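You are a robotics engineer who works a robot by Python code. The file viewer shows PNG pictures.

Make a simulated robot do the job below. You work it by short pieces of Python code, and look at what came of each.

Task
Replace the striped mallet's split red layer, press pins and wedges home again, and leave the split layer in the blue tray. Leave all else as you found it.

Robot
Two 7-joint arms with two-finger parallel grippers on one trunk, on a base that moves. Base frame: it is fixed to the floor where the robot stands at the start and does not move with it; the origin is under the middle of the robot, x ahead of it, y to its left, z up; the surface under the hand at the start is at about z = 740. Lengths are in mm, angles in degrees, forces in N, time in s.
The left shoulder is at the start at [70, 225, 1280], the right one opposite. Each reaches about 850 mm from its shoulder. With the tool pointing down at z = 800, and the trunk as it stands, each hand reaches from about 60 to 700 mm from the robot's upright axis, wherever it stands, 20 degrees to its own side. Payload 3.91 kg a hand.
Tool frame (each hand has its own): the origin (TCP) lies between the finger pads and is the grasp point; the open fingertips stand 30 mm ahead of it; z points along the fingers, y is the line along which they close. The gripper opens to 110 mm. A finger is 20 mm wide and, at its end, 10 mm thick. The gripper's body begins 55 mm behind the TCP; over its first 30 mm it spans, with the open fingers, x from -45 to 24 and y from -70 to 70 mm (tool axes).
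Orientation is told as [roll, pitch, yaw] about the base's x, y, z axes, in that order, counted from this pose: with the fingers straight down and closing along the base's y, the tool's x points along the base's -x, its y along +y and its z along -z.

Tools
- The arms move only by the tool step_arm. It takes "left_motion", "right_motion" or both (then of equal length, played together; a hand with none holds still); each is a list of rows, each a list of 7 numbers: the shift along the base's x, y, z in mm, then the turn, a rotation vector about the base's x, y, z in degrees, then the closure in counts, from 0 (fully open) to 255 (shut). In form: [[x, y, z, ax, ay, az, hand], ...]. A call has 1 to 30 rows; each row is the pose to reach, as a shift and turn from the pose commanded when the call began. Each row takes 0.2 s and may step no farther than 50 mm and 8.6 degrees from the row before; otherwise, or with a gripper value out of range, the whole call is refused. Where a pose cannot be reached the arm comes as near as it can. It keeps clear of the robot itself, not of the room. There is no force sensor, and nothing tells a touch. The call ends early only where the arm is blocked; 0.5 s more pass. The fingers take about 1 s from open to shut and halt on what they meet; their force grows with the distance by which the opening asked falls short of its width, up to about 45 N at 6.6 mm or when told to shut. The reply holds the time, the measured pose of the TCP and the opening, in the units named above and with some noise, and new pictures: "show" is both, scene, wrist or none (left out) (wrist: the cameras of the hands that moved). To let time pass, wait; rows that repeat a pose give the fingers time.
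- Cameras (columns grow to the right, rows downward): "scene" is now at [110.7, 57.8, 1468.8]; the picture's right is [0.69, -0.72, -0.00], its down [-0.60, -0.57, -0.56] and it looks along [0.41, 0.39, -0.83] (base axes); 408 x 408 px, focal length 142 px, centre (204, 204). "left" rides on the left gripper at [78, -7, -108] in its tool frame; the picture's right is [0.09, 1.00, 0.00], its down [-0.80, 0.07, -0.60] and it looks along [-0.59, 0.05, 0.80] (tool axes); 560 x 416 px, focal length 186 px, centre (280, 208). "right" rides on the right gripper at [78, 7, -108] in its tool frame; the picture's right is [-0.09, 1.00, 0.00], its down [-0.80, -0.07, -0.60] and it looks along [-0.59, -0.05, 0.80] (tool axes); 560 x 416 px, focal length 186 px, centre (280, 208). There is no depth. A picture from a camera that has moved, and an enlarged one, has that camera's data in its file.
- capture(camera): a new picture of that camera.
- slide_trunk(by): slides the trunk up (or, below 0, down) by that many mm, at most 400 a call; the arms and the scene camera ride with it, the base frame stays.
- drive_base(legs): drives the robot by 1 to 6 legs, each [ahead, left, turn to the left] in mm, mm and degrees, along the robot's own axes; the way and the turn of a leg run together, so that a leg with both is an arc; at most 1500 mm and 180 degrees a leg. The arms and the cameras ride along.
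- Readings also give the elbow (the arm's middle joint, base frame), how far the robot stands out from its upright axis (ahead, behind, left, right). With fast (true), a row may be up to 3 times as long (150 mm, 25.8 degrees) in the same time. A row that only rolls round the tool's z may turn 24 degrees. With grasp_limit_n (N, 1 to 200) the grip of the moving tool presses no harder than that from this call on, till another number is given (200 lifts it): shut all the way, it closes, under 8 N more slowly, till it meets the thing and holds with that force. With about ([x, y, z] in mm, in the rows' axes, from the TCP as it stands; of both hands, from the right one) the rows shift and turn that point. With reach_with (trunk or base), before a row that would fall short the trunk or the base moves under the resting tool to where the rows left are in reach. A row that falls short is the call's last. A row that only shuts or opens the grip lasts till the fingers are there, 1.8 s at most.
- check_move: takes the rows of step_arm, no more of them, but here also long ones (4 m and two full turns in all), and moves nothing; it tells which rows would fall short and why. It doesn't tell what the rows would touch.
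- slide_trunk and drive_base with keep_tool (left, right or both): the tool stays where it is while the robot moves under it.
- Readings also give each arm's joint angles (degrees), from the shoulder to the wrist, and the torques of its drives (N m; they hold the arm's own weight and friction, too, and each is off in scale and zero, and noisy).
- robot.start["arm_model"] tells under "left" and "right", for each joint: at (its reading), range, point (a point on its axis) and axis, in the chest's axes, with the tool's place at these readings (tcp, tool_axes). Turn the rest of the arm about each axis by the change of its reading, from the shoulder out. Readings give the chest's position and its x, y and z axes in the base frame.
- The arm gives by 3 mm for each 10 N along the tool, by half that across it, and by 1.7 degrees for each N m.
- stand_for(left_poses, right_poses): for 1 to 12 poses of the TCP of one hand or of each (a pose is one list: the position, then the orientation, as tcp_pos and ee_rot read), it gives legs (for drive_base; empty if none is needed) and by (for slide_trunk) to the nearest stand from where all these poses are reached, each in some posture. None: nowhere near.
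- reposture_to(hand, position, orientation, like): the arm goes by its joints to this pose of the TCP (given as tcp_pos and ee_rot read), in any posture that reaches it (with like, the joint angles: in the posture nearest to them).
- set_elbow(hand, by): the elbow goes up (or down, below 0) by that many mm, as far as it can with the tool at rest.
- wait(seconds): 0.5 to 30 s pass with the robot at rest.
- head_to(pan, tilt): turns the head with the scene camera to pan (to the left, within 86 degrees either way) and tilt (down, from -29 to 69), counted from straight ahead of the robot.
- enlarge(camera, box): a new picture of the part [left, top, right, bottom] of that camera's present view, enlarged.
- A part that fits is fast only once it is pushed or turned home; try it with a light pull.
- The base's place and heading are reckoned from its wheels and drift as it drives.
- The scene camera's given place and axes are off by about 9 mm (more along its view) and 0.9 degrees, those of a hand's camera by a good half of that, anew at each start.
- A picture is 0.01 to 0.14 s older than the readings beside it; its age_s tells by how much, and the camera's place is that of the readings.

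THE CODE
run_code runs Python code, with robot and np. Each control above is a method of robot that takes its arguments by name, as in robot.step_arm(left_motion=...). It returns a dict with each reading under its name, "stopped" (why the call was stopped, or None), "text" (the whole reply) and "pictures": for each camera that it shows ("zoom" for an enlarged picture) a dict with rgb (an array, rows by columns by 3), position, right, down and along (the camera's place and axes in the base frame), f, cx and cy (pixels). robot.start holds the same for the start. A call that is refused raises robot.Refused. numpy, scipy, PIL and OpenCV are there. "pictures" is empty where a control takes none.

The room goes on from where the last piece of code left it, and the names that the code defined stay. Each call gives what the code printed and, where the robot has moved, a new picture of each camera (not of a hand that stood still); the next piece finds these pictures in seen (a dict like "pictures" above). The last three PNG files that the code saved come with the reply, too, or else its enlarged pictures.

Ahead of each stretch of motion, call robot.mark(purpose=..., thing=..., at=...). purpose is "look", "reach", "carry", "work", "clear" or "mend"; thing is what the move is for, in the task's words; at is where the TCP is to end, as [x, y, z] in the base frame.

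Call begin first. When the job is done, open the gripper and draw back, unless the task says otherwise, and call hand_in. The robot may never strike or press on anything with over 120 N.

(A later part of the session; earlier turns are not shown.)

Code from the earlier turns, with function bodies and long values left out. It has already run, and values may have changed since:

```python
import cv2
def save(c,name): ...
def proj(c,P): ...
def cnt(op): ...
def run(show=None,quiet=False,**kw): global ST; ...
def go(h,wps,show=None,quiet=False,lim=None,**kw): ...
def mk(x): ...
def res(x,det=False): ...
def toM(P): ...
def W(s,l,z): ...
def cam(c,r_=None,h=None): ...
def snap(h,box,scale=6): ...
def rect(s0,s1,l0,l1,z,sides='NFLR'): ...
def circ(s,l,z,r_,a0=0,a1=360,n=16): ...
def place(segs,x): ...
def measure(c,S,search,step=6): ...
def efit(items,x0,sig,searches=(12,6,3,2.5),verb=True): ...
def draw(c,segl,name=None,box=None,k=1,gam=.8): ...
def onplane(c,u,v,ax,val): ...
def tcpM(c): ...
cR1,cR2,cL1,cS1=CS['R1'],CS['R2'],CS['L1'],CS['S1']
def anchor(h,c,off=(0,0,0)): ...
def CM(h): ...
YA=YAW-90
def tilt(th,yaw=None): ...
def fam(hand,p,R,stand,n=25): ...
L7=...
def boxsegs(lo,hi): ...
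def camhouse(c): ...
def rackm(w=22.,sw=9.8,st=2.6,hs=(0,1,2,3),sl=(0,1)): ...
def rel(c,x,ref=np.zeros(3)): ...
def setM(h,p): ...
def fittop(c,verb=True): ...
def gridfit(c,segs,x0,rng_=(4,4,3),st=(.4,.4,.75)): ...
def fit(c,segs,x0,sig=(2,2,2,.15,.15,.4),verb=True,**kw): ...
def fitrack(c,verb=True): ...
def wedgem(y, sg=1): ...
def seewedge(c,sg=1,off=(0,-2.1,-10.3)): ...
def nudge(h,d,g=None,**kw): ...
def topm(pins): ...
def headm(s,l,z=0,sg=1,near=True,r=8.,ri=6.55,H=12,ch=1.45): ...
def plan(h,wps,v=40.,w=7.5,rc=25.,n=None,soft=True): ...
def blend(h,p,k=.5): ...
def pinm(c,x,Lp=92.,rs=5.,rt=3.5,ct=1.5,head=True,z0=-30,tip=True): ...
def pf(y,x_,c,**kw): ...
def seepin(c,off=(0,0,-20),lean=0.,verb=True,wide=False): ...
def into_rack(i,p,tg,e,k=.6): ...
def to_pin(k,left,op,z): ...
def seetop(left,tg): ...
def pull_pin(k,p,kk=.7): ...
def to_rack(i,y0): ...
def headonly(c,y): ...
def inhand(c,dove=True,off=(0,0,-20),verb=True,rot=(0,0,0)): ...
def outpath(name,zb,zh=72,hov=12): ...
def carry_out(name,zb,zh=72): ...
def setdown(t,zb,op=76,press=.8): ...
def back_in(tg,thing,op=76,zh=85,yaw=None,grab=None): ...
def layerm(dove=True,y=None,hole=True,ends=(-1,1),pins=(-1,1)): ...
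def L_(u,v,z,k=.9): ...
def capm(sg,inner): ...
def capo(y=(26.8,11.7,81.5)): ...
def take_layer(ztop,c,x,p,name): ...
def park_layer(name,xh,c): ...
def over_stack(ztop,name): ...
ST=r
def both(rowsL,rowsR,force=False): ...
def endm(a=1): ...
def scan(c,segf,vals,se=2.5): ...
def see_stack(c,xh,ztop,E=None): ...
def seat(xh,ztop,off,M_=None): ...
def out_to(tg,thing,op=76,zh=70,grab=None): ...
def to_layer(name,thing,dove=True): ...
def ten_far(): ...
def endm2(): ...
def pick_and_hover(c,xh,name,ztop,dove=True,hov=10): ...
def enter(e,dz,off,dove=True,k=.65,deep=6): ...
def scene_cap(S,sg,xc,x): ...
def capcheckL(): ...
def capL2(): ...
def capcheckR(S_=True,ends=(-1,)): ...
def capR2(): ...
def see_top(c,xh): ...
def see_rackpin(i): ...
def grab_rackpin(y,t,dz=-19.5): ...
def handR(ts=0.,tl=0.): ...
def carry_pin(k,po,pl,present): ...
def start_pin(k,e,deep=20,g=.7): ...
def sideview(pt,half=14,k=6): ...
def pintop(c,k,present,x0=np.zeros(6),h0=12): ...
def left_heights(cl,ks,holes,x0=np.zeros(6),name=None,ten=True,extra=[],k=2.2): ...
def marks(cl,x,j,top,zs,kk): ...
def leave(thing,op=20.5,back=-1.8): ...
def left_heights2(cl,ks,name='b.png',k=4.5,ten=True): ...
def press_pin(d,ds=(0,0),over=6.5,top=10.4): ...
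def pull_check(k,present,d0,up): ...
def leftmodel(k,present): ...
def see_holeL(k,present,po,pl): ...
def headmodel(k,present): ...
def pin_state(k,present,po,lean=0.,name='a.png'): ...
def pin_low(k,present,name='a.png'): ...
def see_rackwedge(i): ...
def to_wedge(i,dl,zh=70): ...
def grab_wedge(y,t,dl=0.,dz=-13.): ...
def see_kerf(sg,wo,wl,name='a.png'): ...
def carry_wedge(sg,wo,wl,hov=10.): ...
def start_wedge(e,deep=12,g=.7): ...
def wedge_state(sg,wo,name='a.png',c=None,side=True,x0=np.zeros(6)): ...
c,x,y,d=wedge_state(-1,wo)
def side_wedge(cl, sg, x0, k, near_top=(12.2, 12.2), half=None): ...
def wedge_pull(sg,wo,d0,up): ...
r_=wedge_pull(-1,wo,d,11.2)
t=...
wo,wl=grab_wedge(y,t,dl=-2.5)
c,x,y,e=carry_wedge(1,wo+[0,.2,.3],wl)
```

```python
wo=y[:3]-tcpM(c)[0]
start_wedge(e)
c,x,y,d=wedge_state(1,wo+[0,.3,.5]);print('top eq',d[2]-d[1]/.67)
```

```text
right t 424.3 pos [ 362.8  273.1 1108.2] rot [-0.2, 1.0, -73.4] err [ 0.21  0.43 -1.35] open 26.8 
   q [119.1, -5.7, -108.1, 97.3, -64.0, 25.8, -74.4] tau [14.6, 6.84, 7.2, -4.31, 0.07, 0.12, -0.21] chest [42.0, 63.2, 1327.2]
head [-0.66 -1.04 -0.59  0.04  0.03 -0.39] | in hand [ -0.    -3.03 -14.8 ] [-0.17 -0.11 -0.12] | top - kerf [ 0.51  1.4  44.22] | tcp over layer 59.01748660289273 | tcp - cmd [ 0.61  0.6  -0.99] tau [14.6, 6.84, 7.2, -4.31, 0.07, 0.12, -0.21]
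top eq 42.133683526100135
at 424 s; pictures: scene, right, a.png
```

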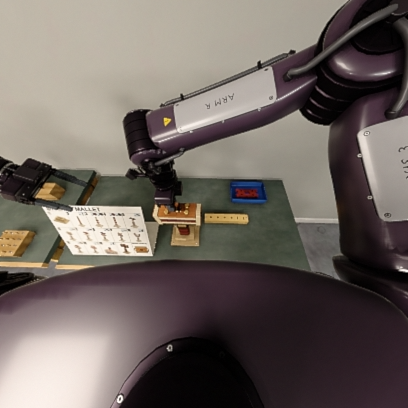

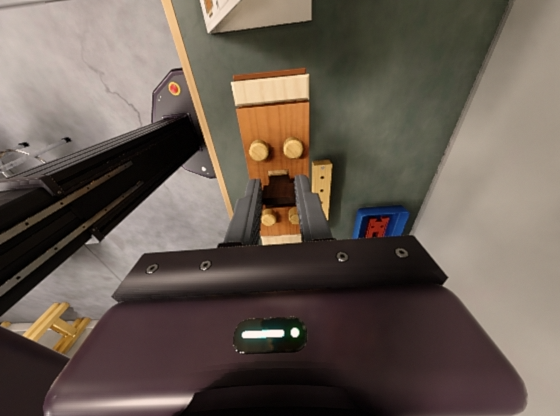

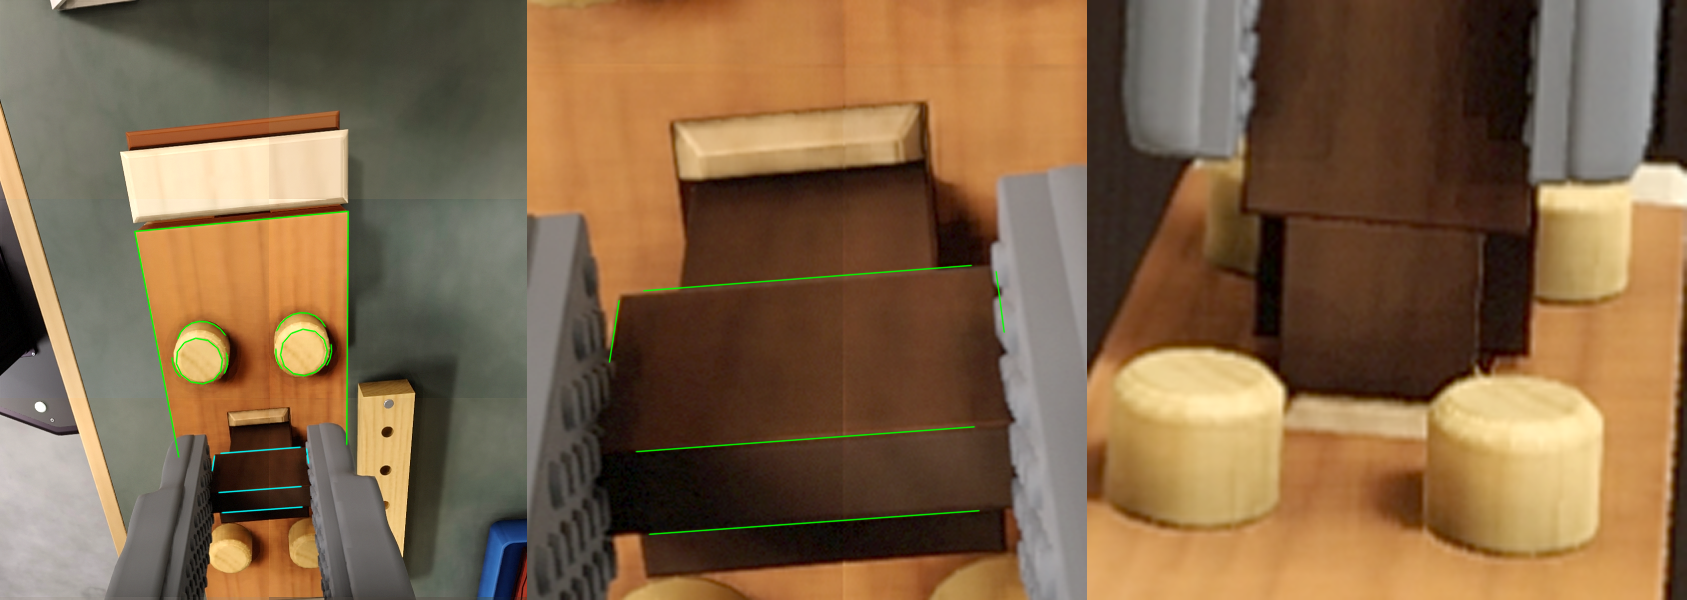

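```python
q=CM('right');h0=59.02
go('right',[(W(q[0]-.2,q[1]-.2,q[2]-10),None,None),(W(q[0]-.2,q[1]-.2,q[2]-26.5),None,None)],v=[5,3.5],rc=1,soft=False,quiet=True)
c,x,y,d=wedge_state(1,wo+[0,.3,.5]);print('top eq',d[2]-d[1]/.67)
cl=snap('left',[235,130,335,210])
a=side_wedge(cl,1,np.array([-.5,1.5,0,0,0,-.3]),4.);b=side_wedge(L7,1,np.array([-0.74,2.25,0.9,0,0.15,0]),1.9)
h=min(a.shape[0],b.shape[0]);save(np.hstack([a[:h],b[:h]]),'b.png')
```

```text
head [ 0.5  -0.12 -0.76 -0.01 -0.   -0.34] | in hand [  0.14  -2.46 -13.9 ] [-0.02 -0.08 -0.01] | top - kerf [ 0.12  1.31 27.84] | tcp over layer 41.73449279923145 | tcp - cmd [1.43 1.07 8.06] tau [8.79, 2.84, 2.71, -2.3, 0.15, -0.03, -0.22]
top eq 25.890395081309713
fit [ 0.02  1.5   2.16  0.05  0.03 -0.25] n 47 inl 0.98 med 0.12
shoulder, top [np.float64(1.0), np.float64(26.900000000000055)]
fit [-0.74 -3.75  0.59  0.08  0.18 -0.03] n 71 inl 0.86 med 0.09
shoulder, top [np.float64(1.0), np.float64(26.300000000000047)]
at 426 s; pictures: scene, right, a.png, b.png
```

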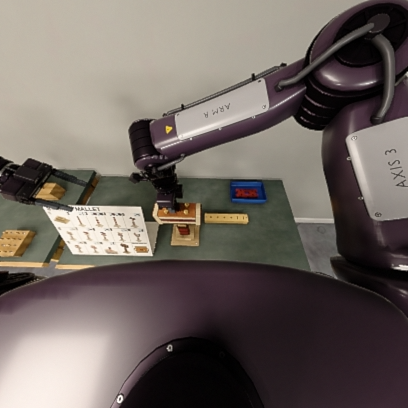

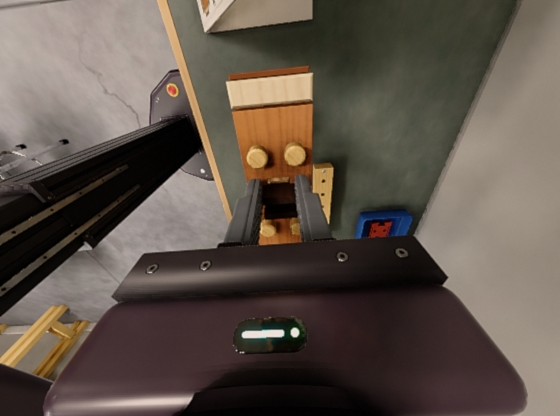

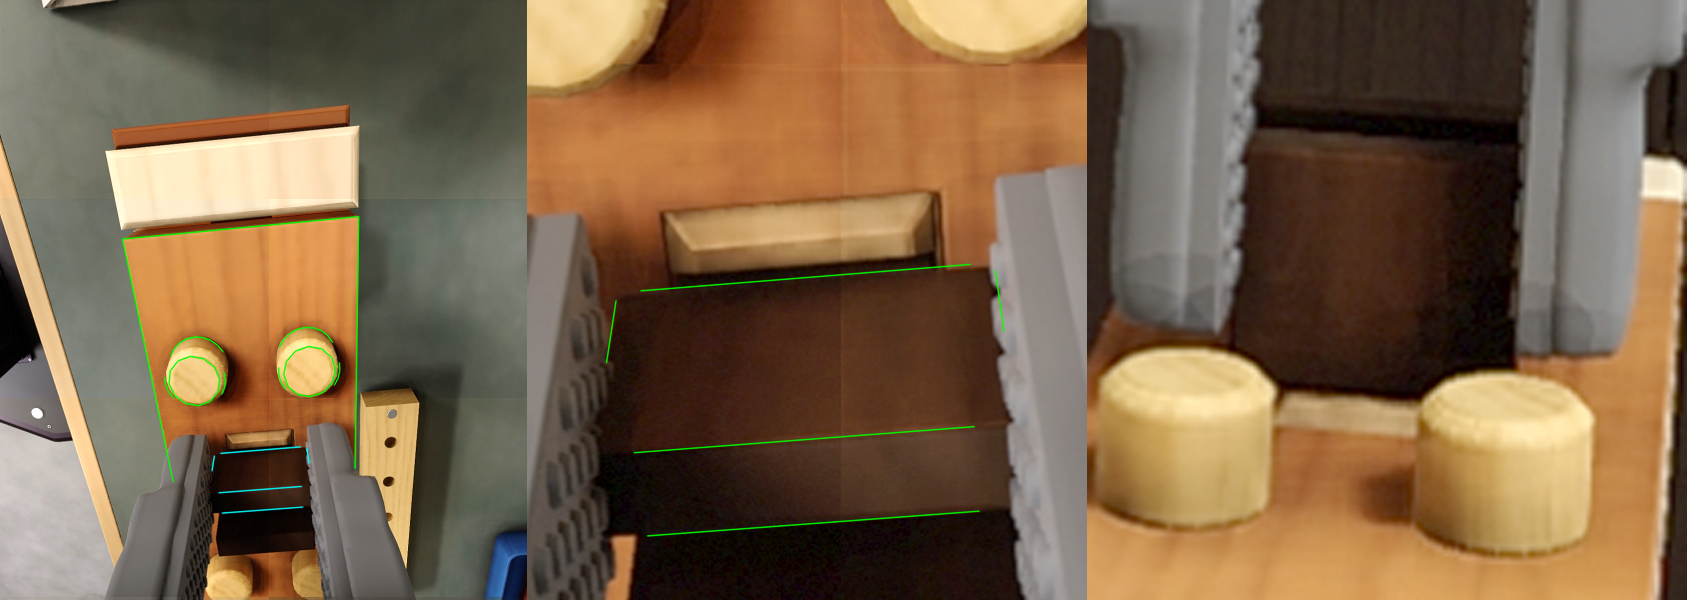

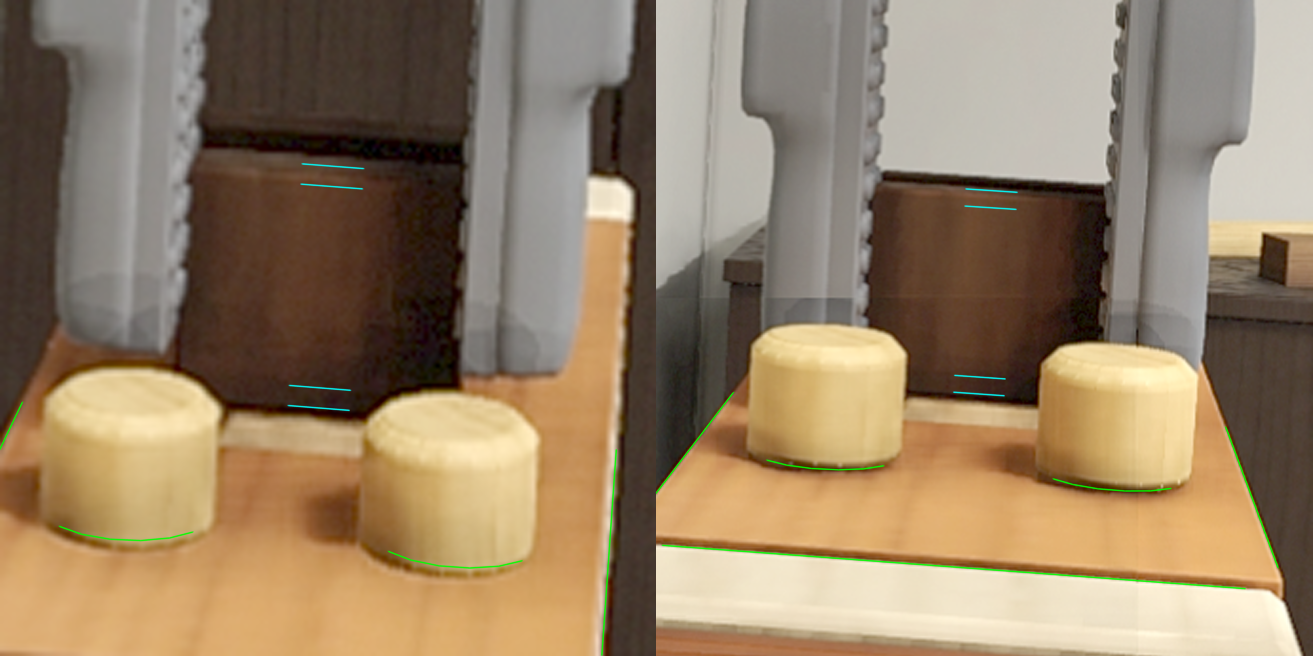

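```python
r_=wedge_pull(1,wo+[0,.3,.5],d,10.9)
```

```text
head [ 0.57 -0.39 -0.6  -0.    0.02 -0.27] | in hand [  0.07  -2.54 -13.98] [-0.09 -0.05  0.09] | top - kerf [ 0.13  1.27 27.71] | tcp over layer 41.68866269218481 | tcp - cmd [ 1.57  0.84 -2.73] tau [16.2, 7.31, 8.76, -4.68, -0.09, 0.03, -0.14]
wedge rose -0.07419513136446909
at 427 s; pictures: scene, b.png
```

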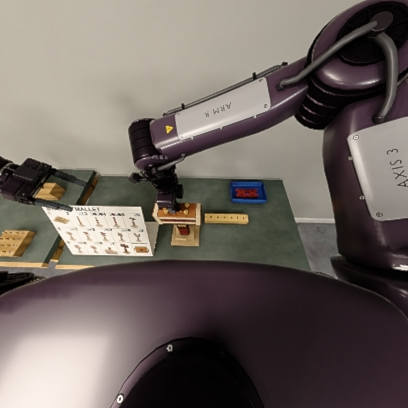

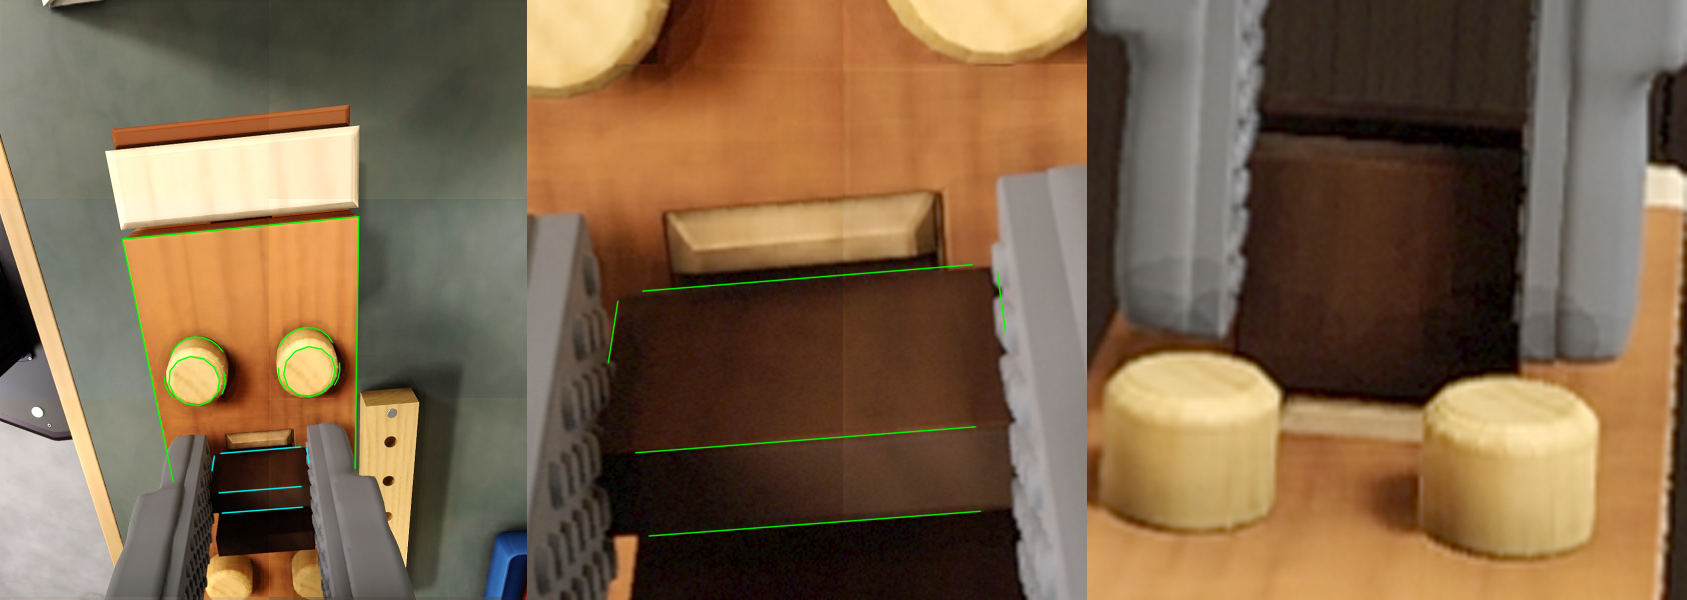

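```python
q=CM('right');tg=(25,-150,170)
robot.mark(purpose='clear',thing='mallet',at=W(*tg).tolist())
run(right=[[0,0,-1.7,0,0,0,255.],[0,0,-1.7,0,0,0,cnt(42)]],quiet=True)
q=CM('right')
wp=[(W(q[0],q[1],q[2]+22),None,cnt(50)),(W(q[0],q[1],130),None,cnt(85)),(W(*tg),YA,0.)]
rows=plan('right',wp,v=[14,30,38],rc=[4,35]);print(robot.check_move(right_motion=rows)['text'])
run(right=rows)
S=snap('scene',[130,165,290,270]);save(S['rgb'],'a.png')
S2=snap('scene',[140,185,215,250]);save(cv2.resize(S2['rgb'],None,fx=2.4,fy=2.4,interpolation=cv2.INTER_CUBIC),'b.png')
cl=snap('left',[235,100,335,200]);save(cv2.resize((255*(cl['rgb']/255.)**.7).astype(np.uint8)[::-1,::-1],None,fx=2,fy=2,interpolation=cv2.INTER_CUBIC),'c.png')
```

```text
every row is in reach
right t 431.1 pos [ 432.9  128.7 1221.1] rot [-0.3, 0.3, -73.4] err [0.21 2.33 0.96] open 109.6 
   q [137.4, 22.8, -111.5, 113.9, -70.0, 38.9, -89.3] tau [13.09, 3.14, 6.15, -5.75, 0.05, 0.16, -0.2] chest [43.4, 63.0, 1327.9]
at 431 s; pictures: scene, right, a.png, b.png, c.png
```

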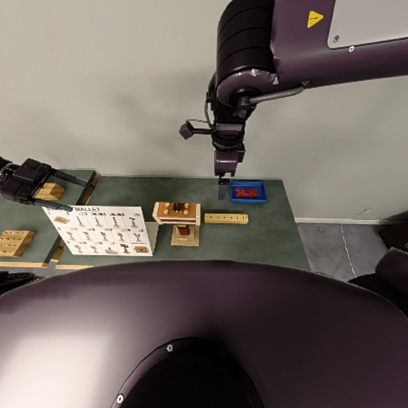

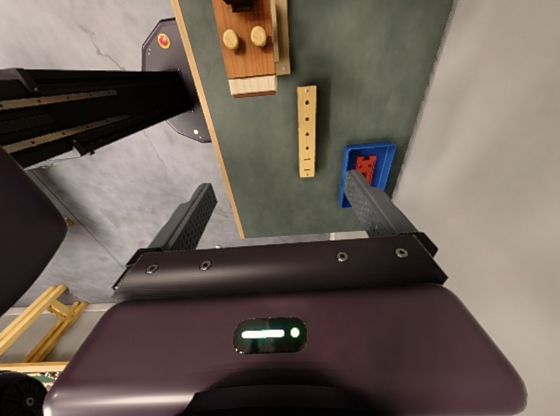

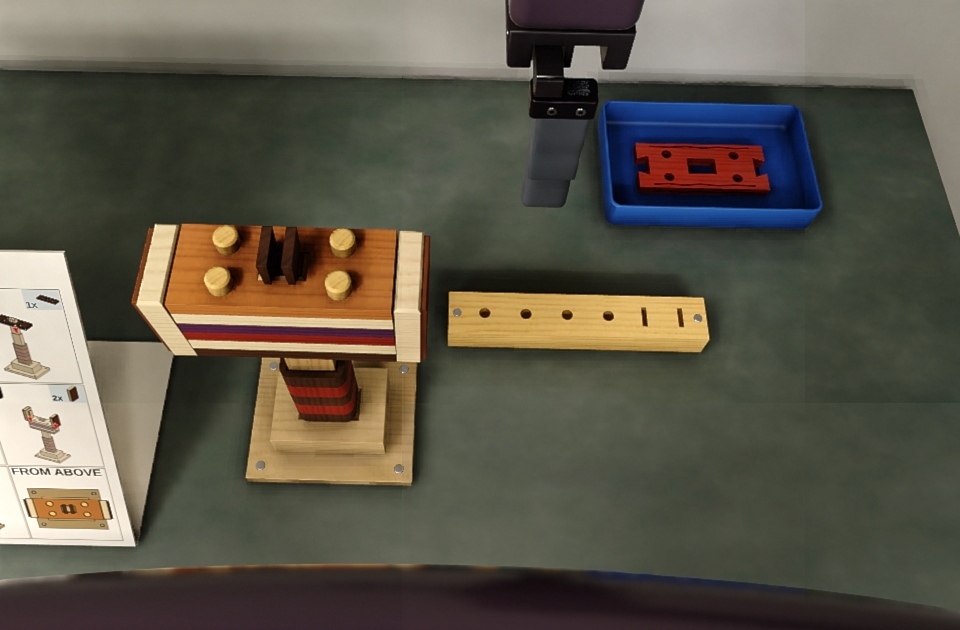

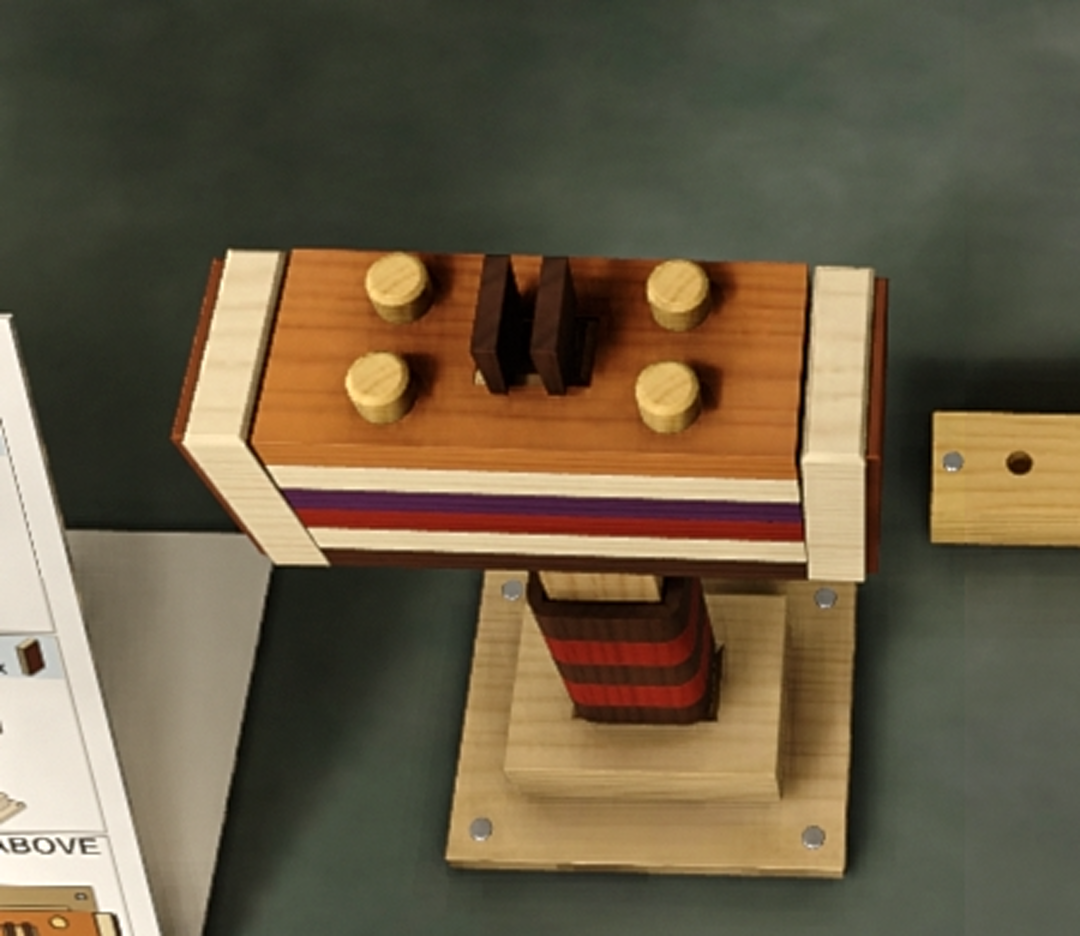

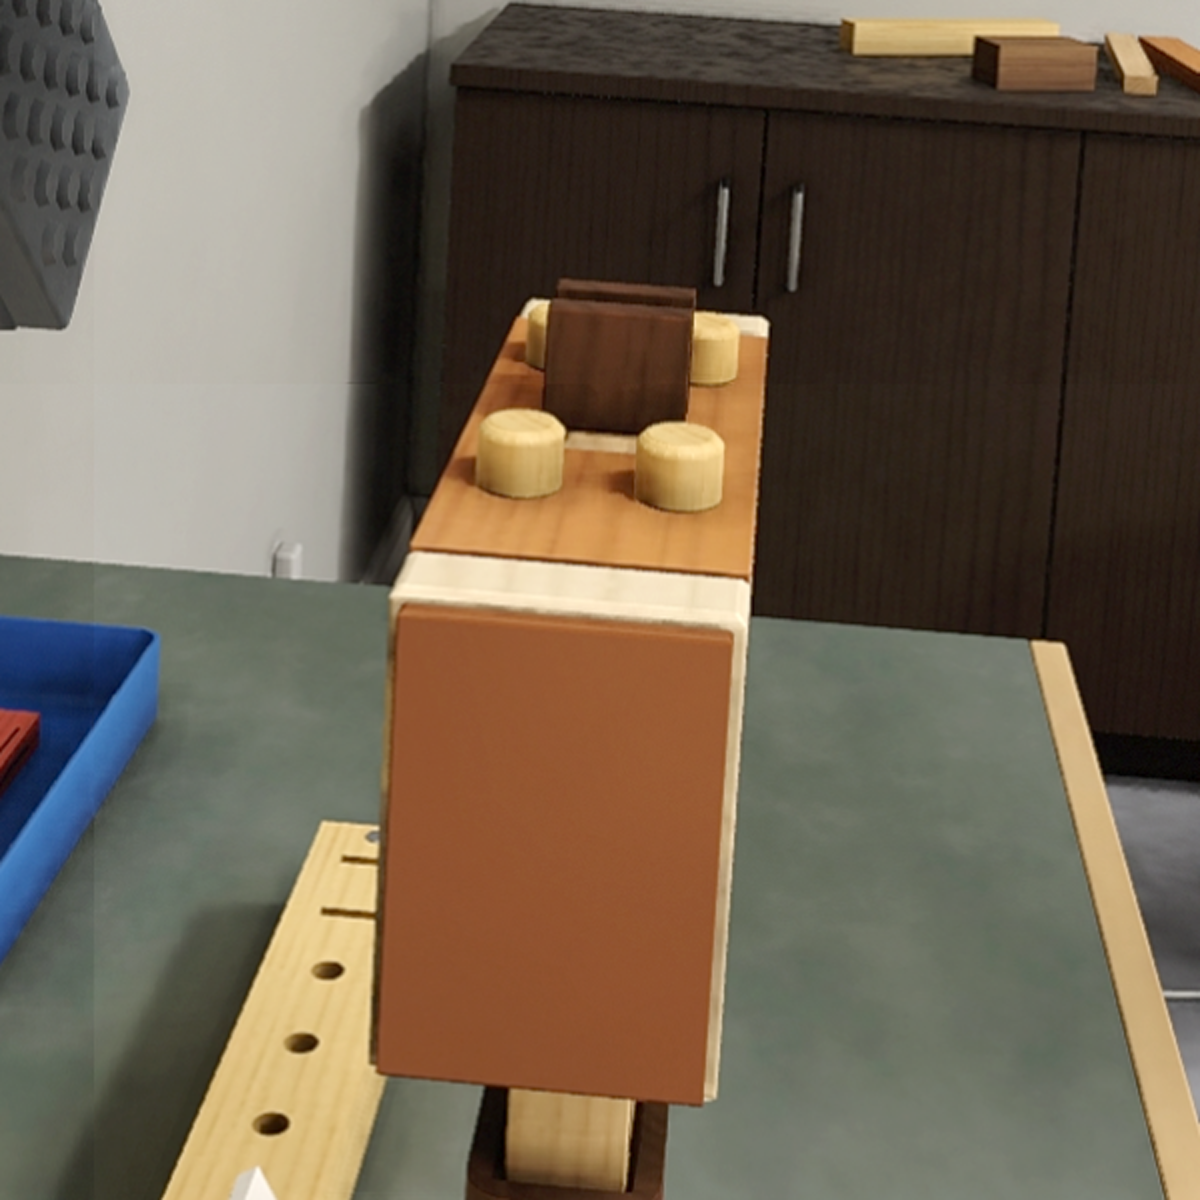

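```python
a=cS1['rgb'];b=snap('scene',[110,165,290,270])['rgb']
w=max(a.shape[1],b.shape[1]);pad=lambda i:np.pad(i,((0,0),(0,w-i.shape[1]),(0,0)))
save(np.vstack([pad(a),pad(b)]),'a.png')
cl=snap('left',[235,130,335,210])
u=proj(cl,place([[(0,0,8)]],np.zeros(6)))[0,0].astype(int)
save(cv2.resize((255*(cl['rgb'][u[1]-85:u[1]+70,u[0]-110:u[0]+100]/255.)**.7).astype(np.uint8)[::-1,::-1],None,fx=6,fy=6,interpolation=cv2.INTER_CUBIC),'b.png')
cr=snap('right',[200,0,300,105]);save(cv2.resize(cr['rgb'],None,fx=1.6,fy=1.6,interpolation=cv2.INTER_CUBIC),'c.png')
print(ST['left_opening'],ST['right_opening'])
```

```text
79.9 109.6
at 431 s; pictures: a.png, b.png, c.png
```

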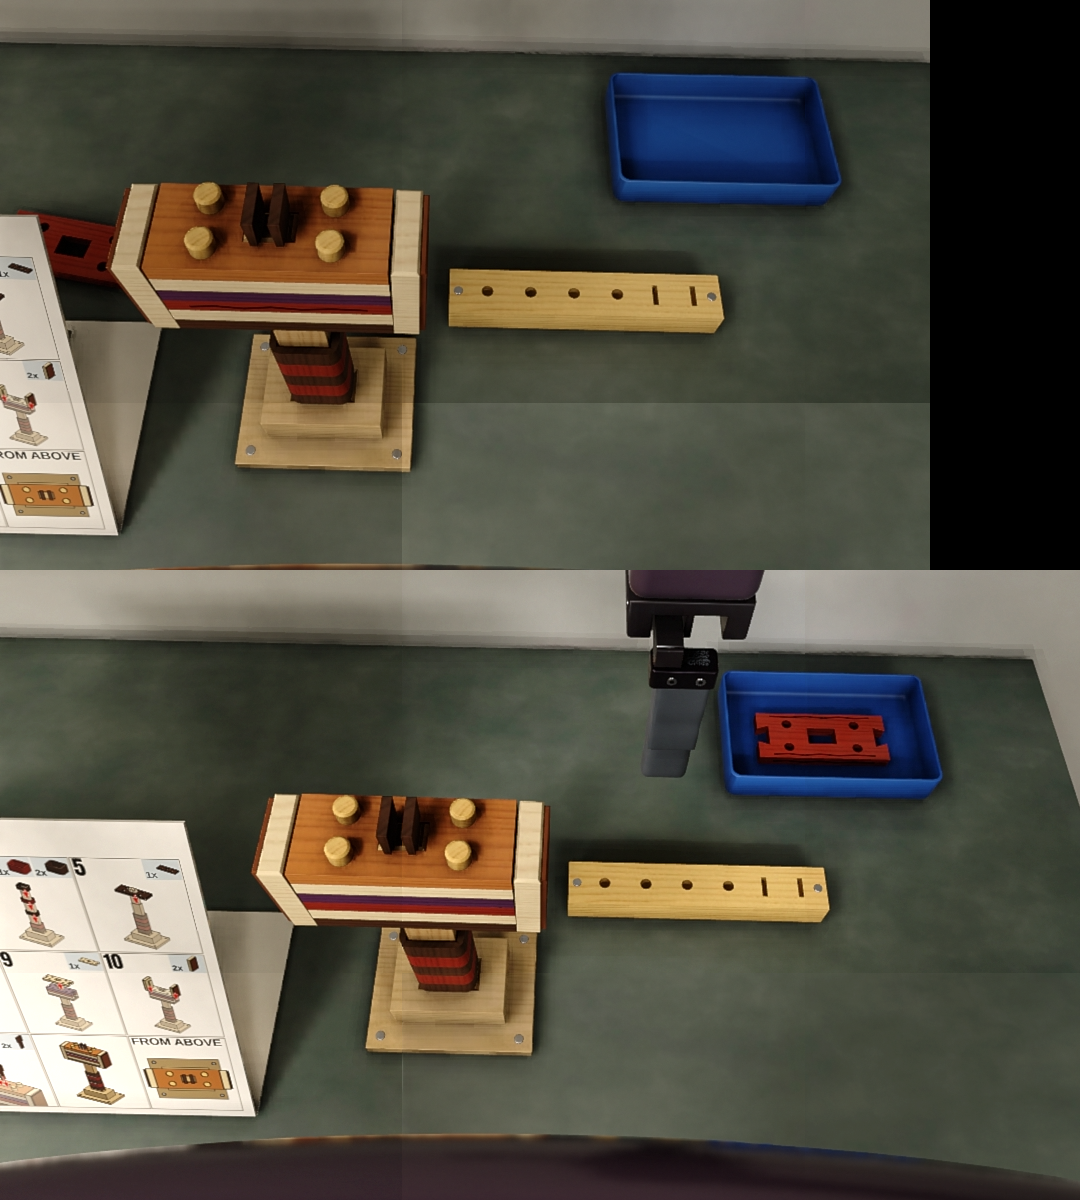

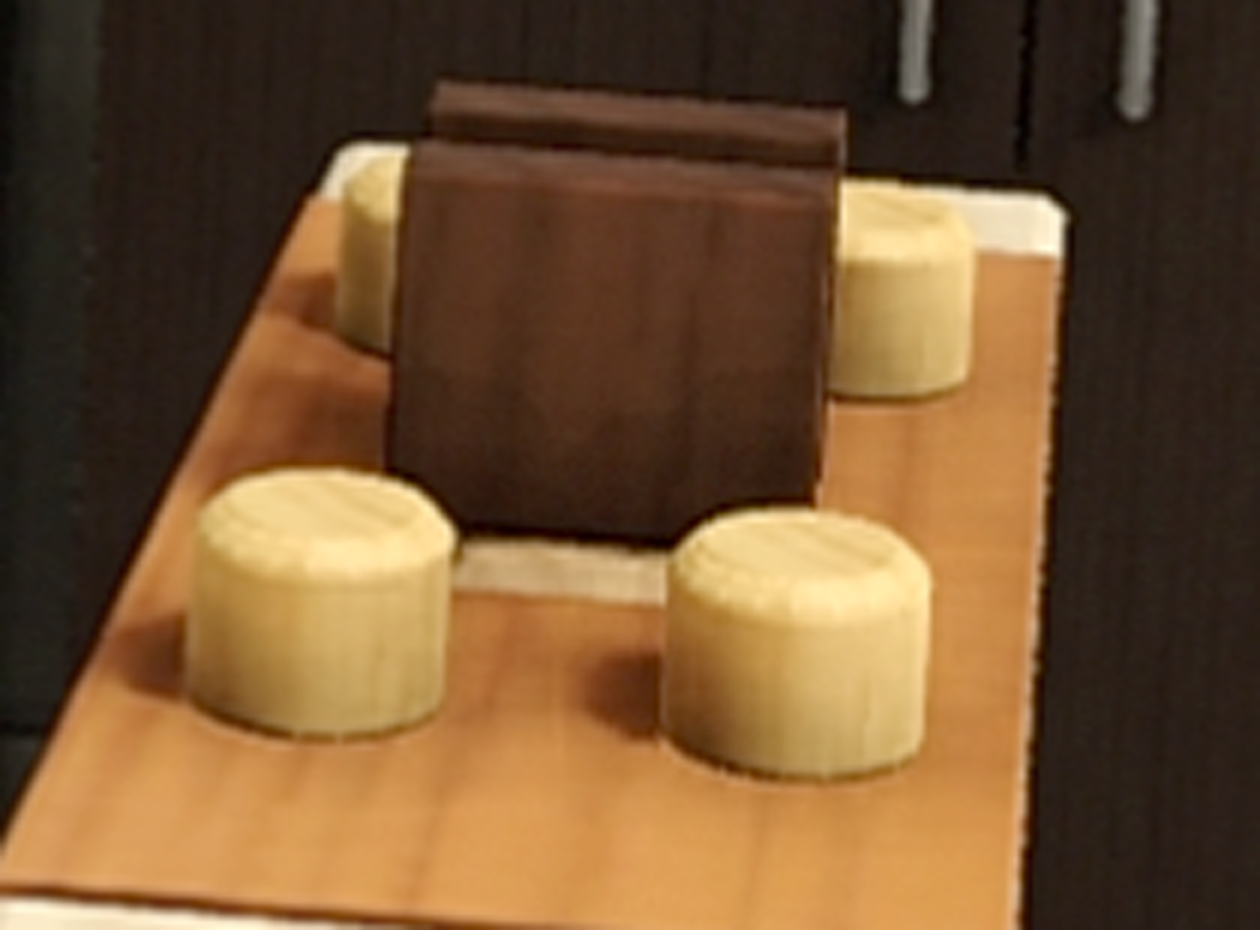

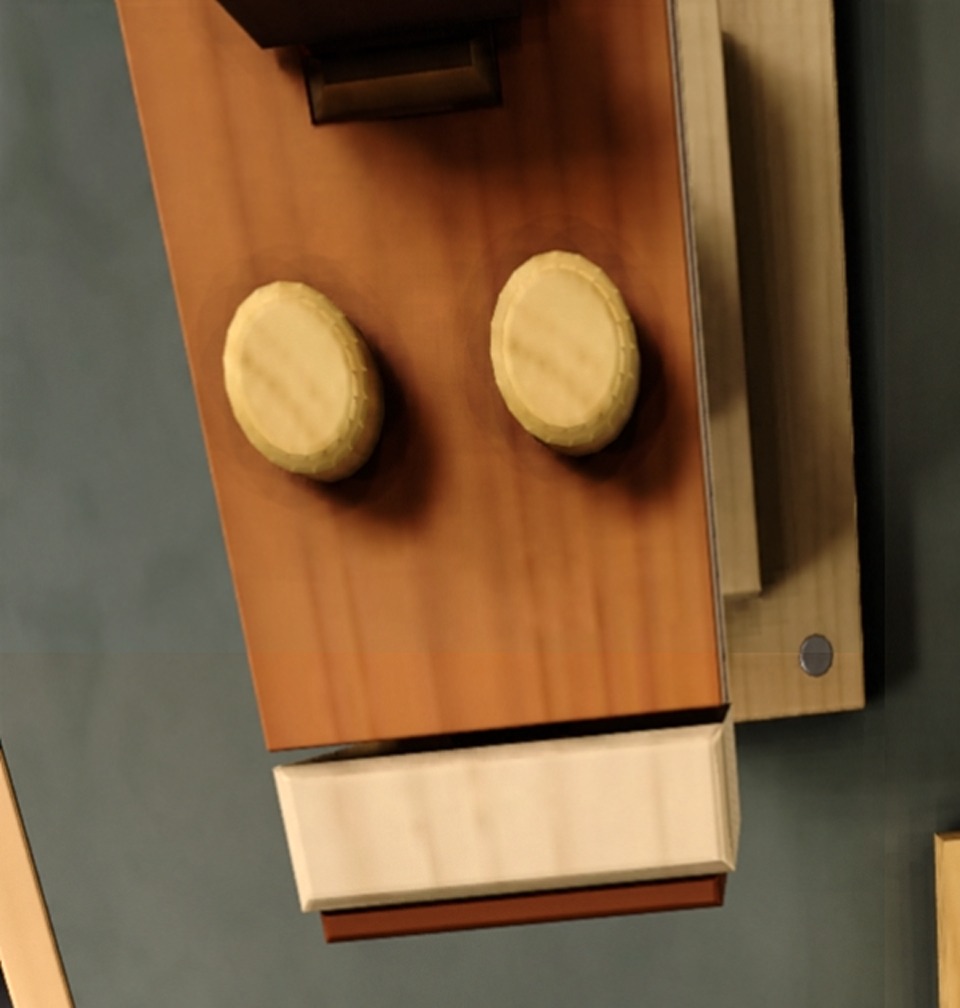

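Request:
hand_in()

```text
Handed in.
```

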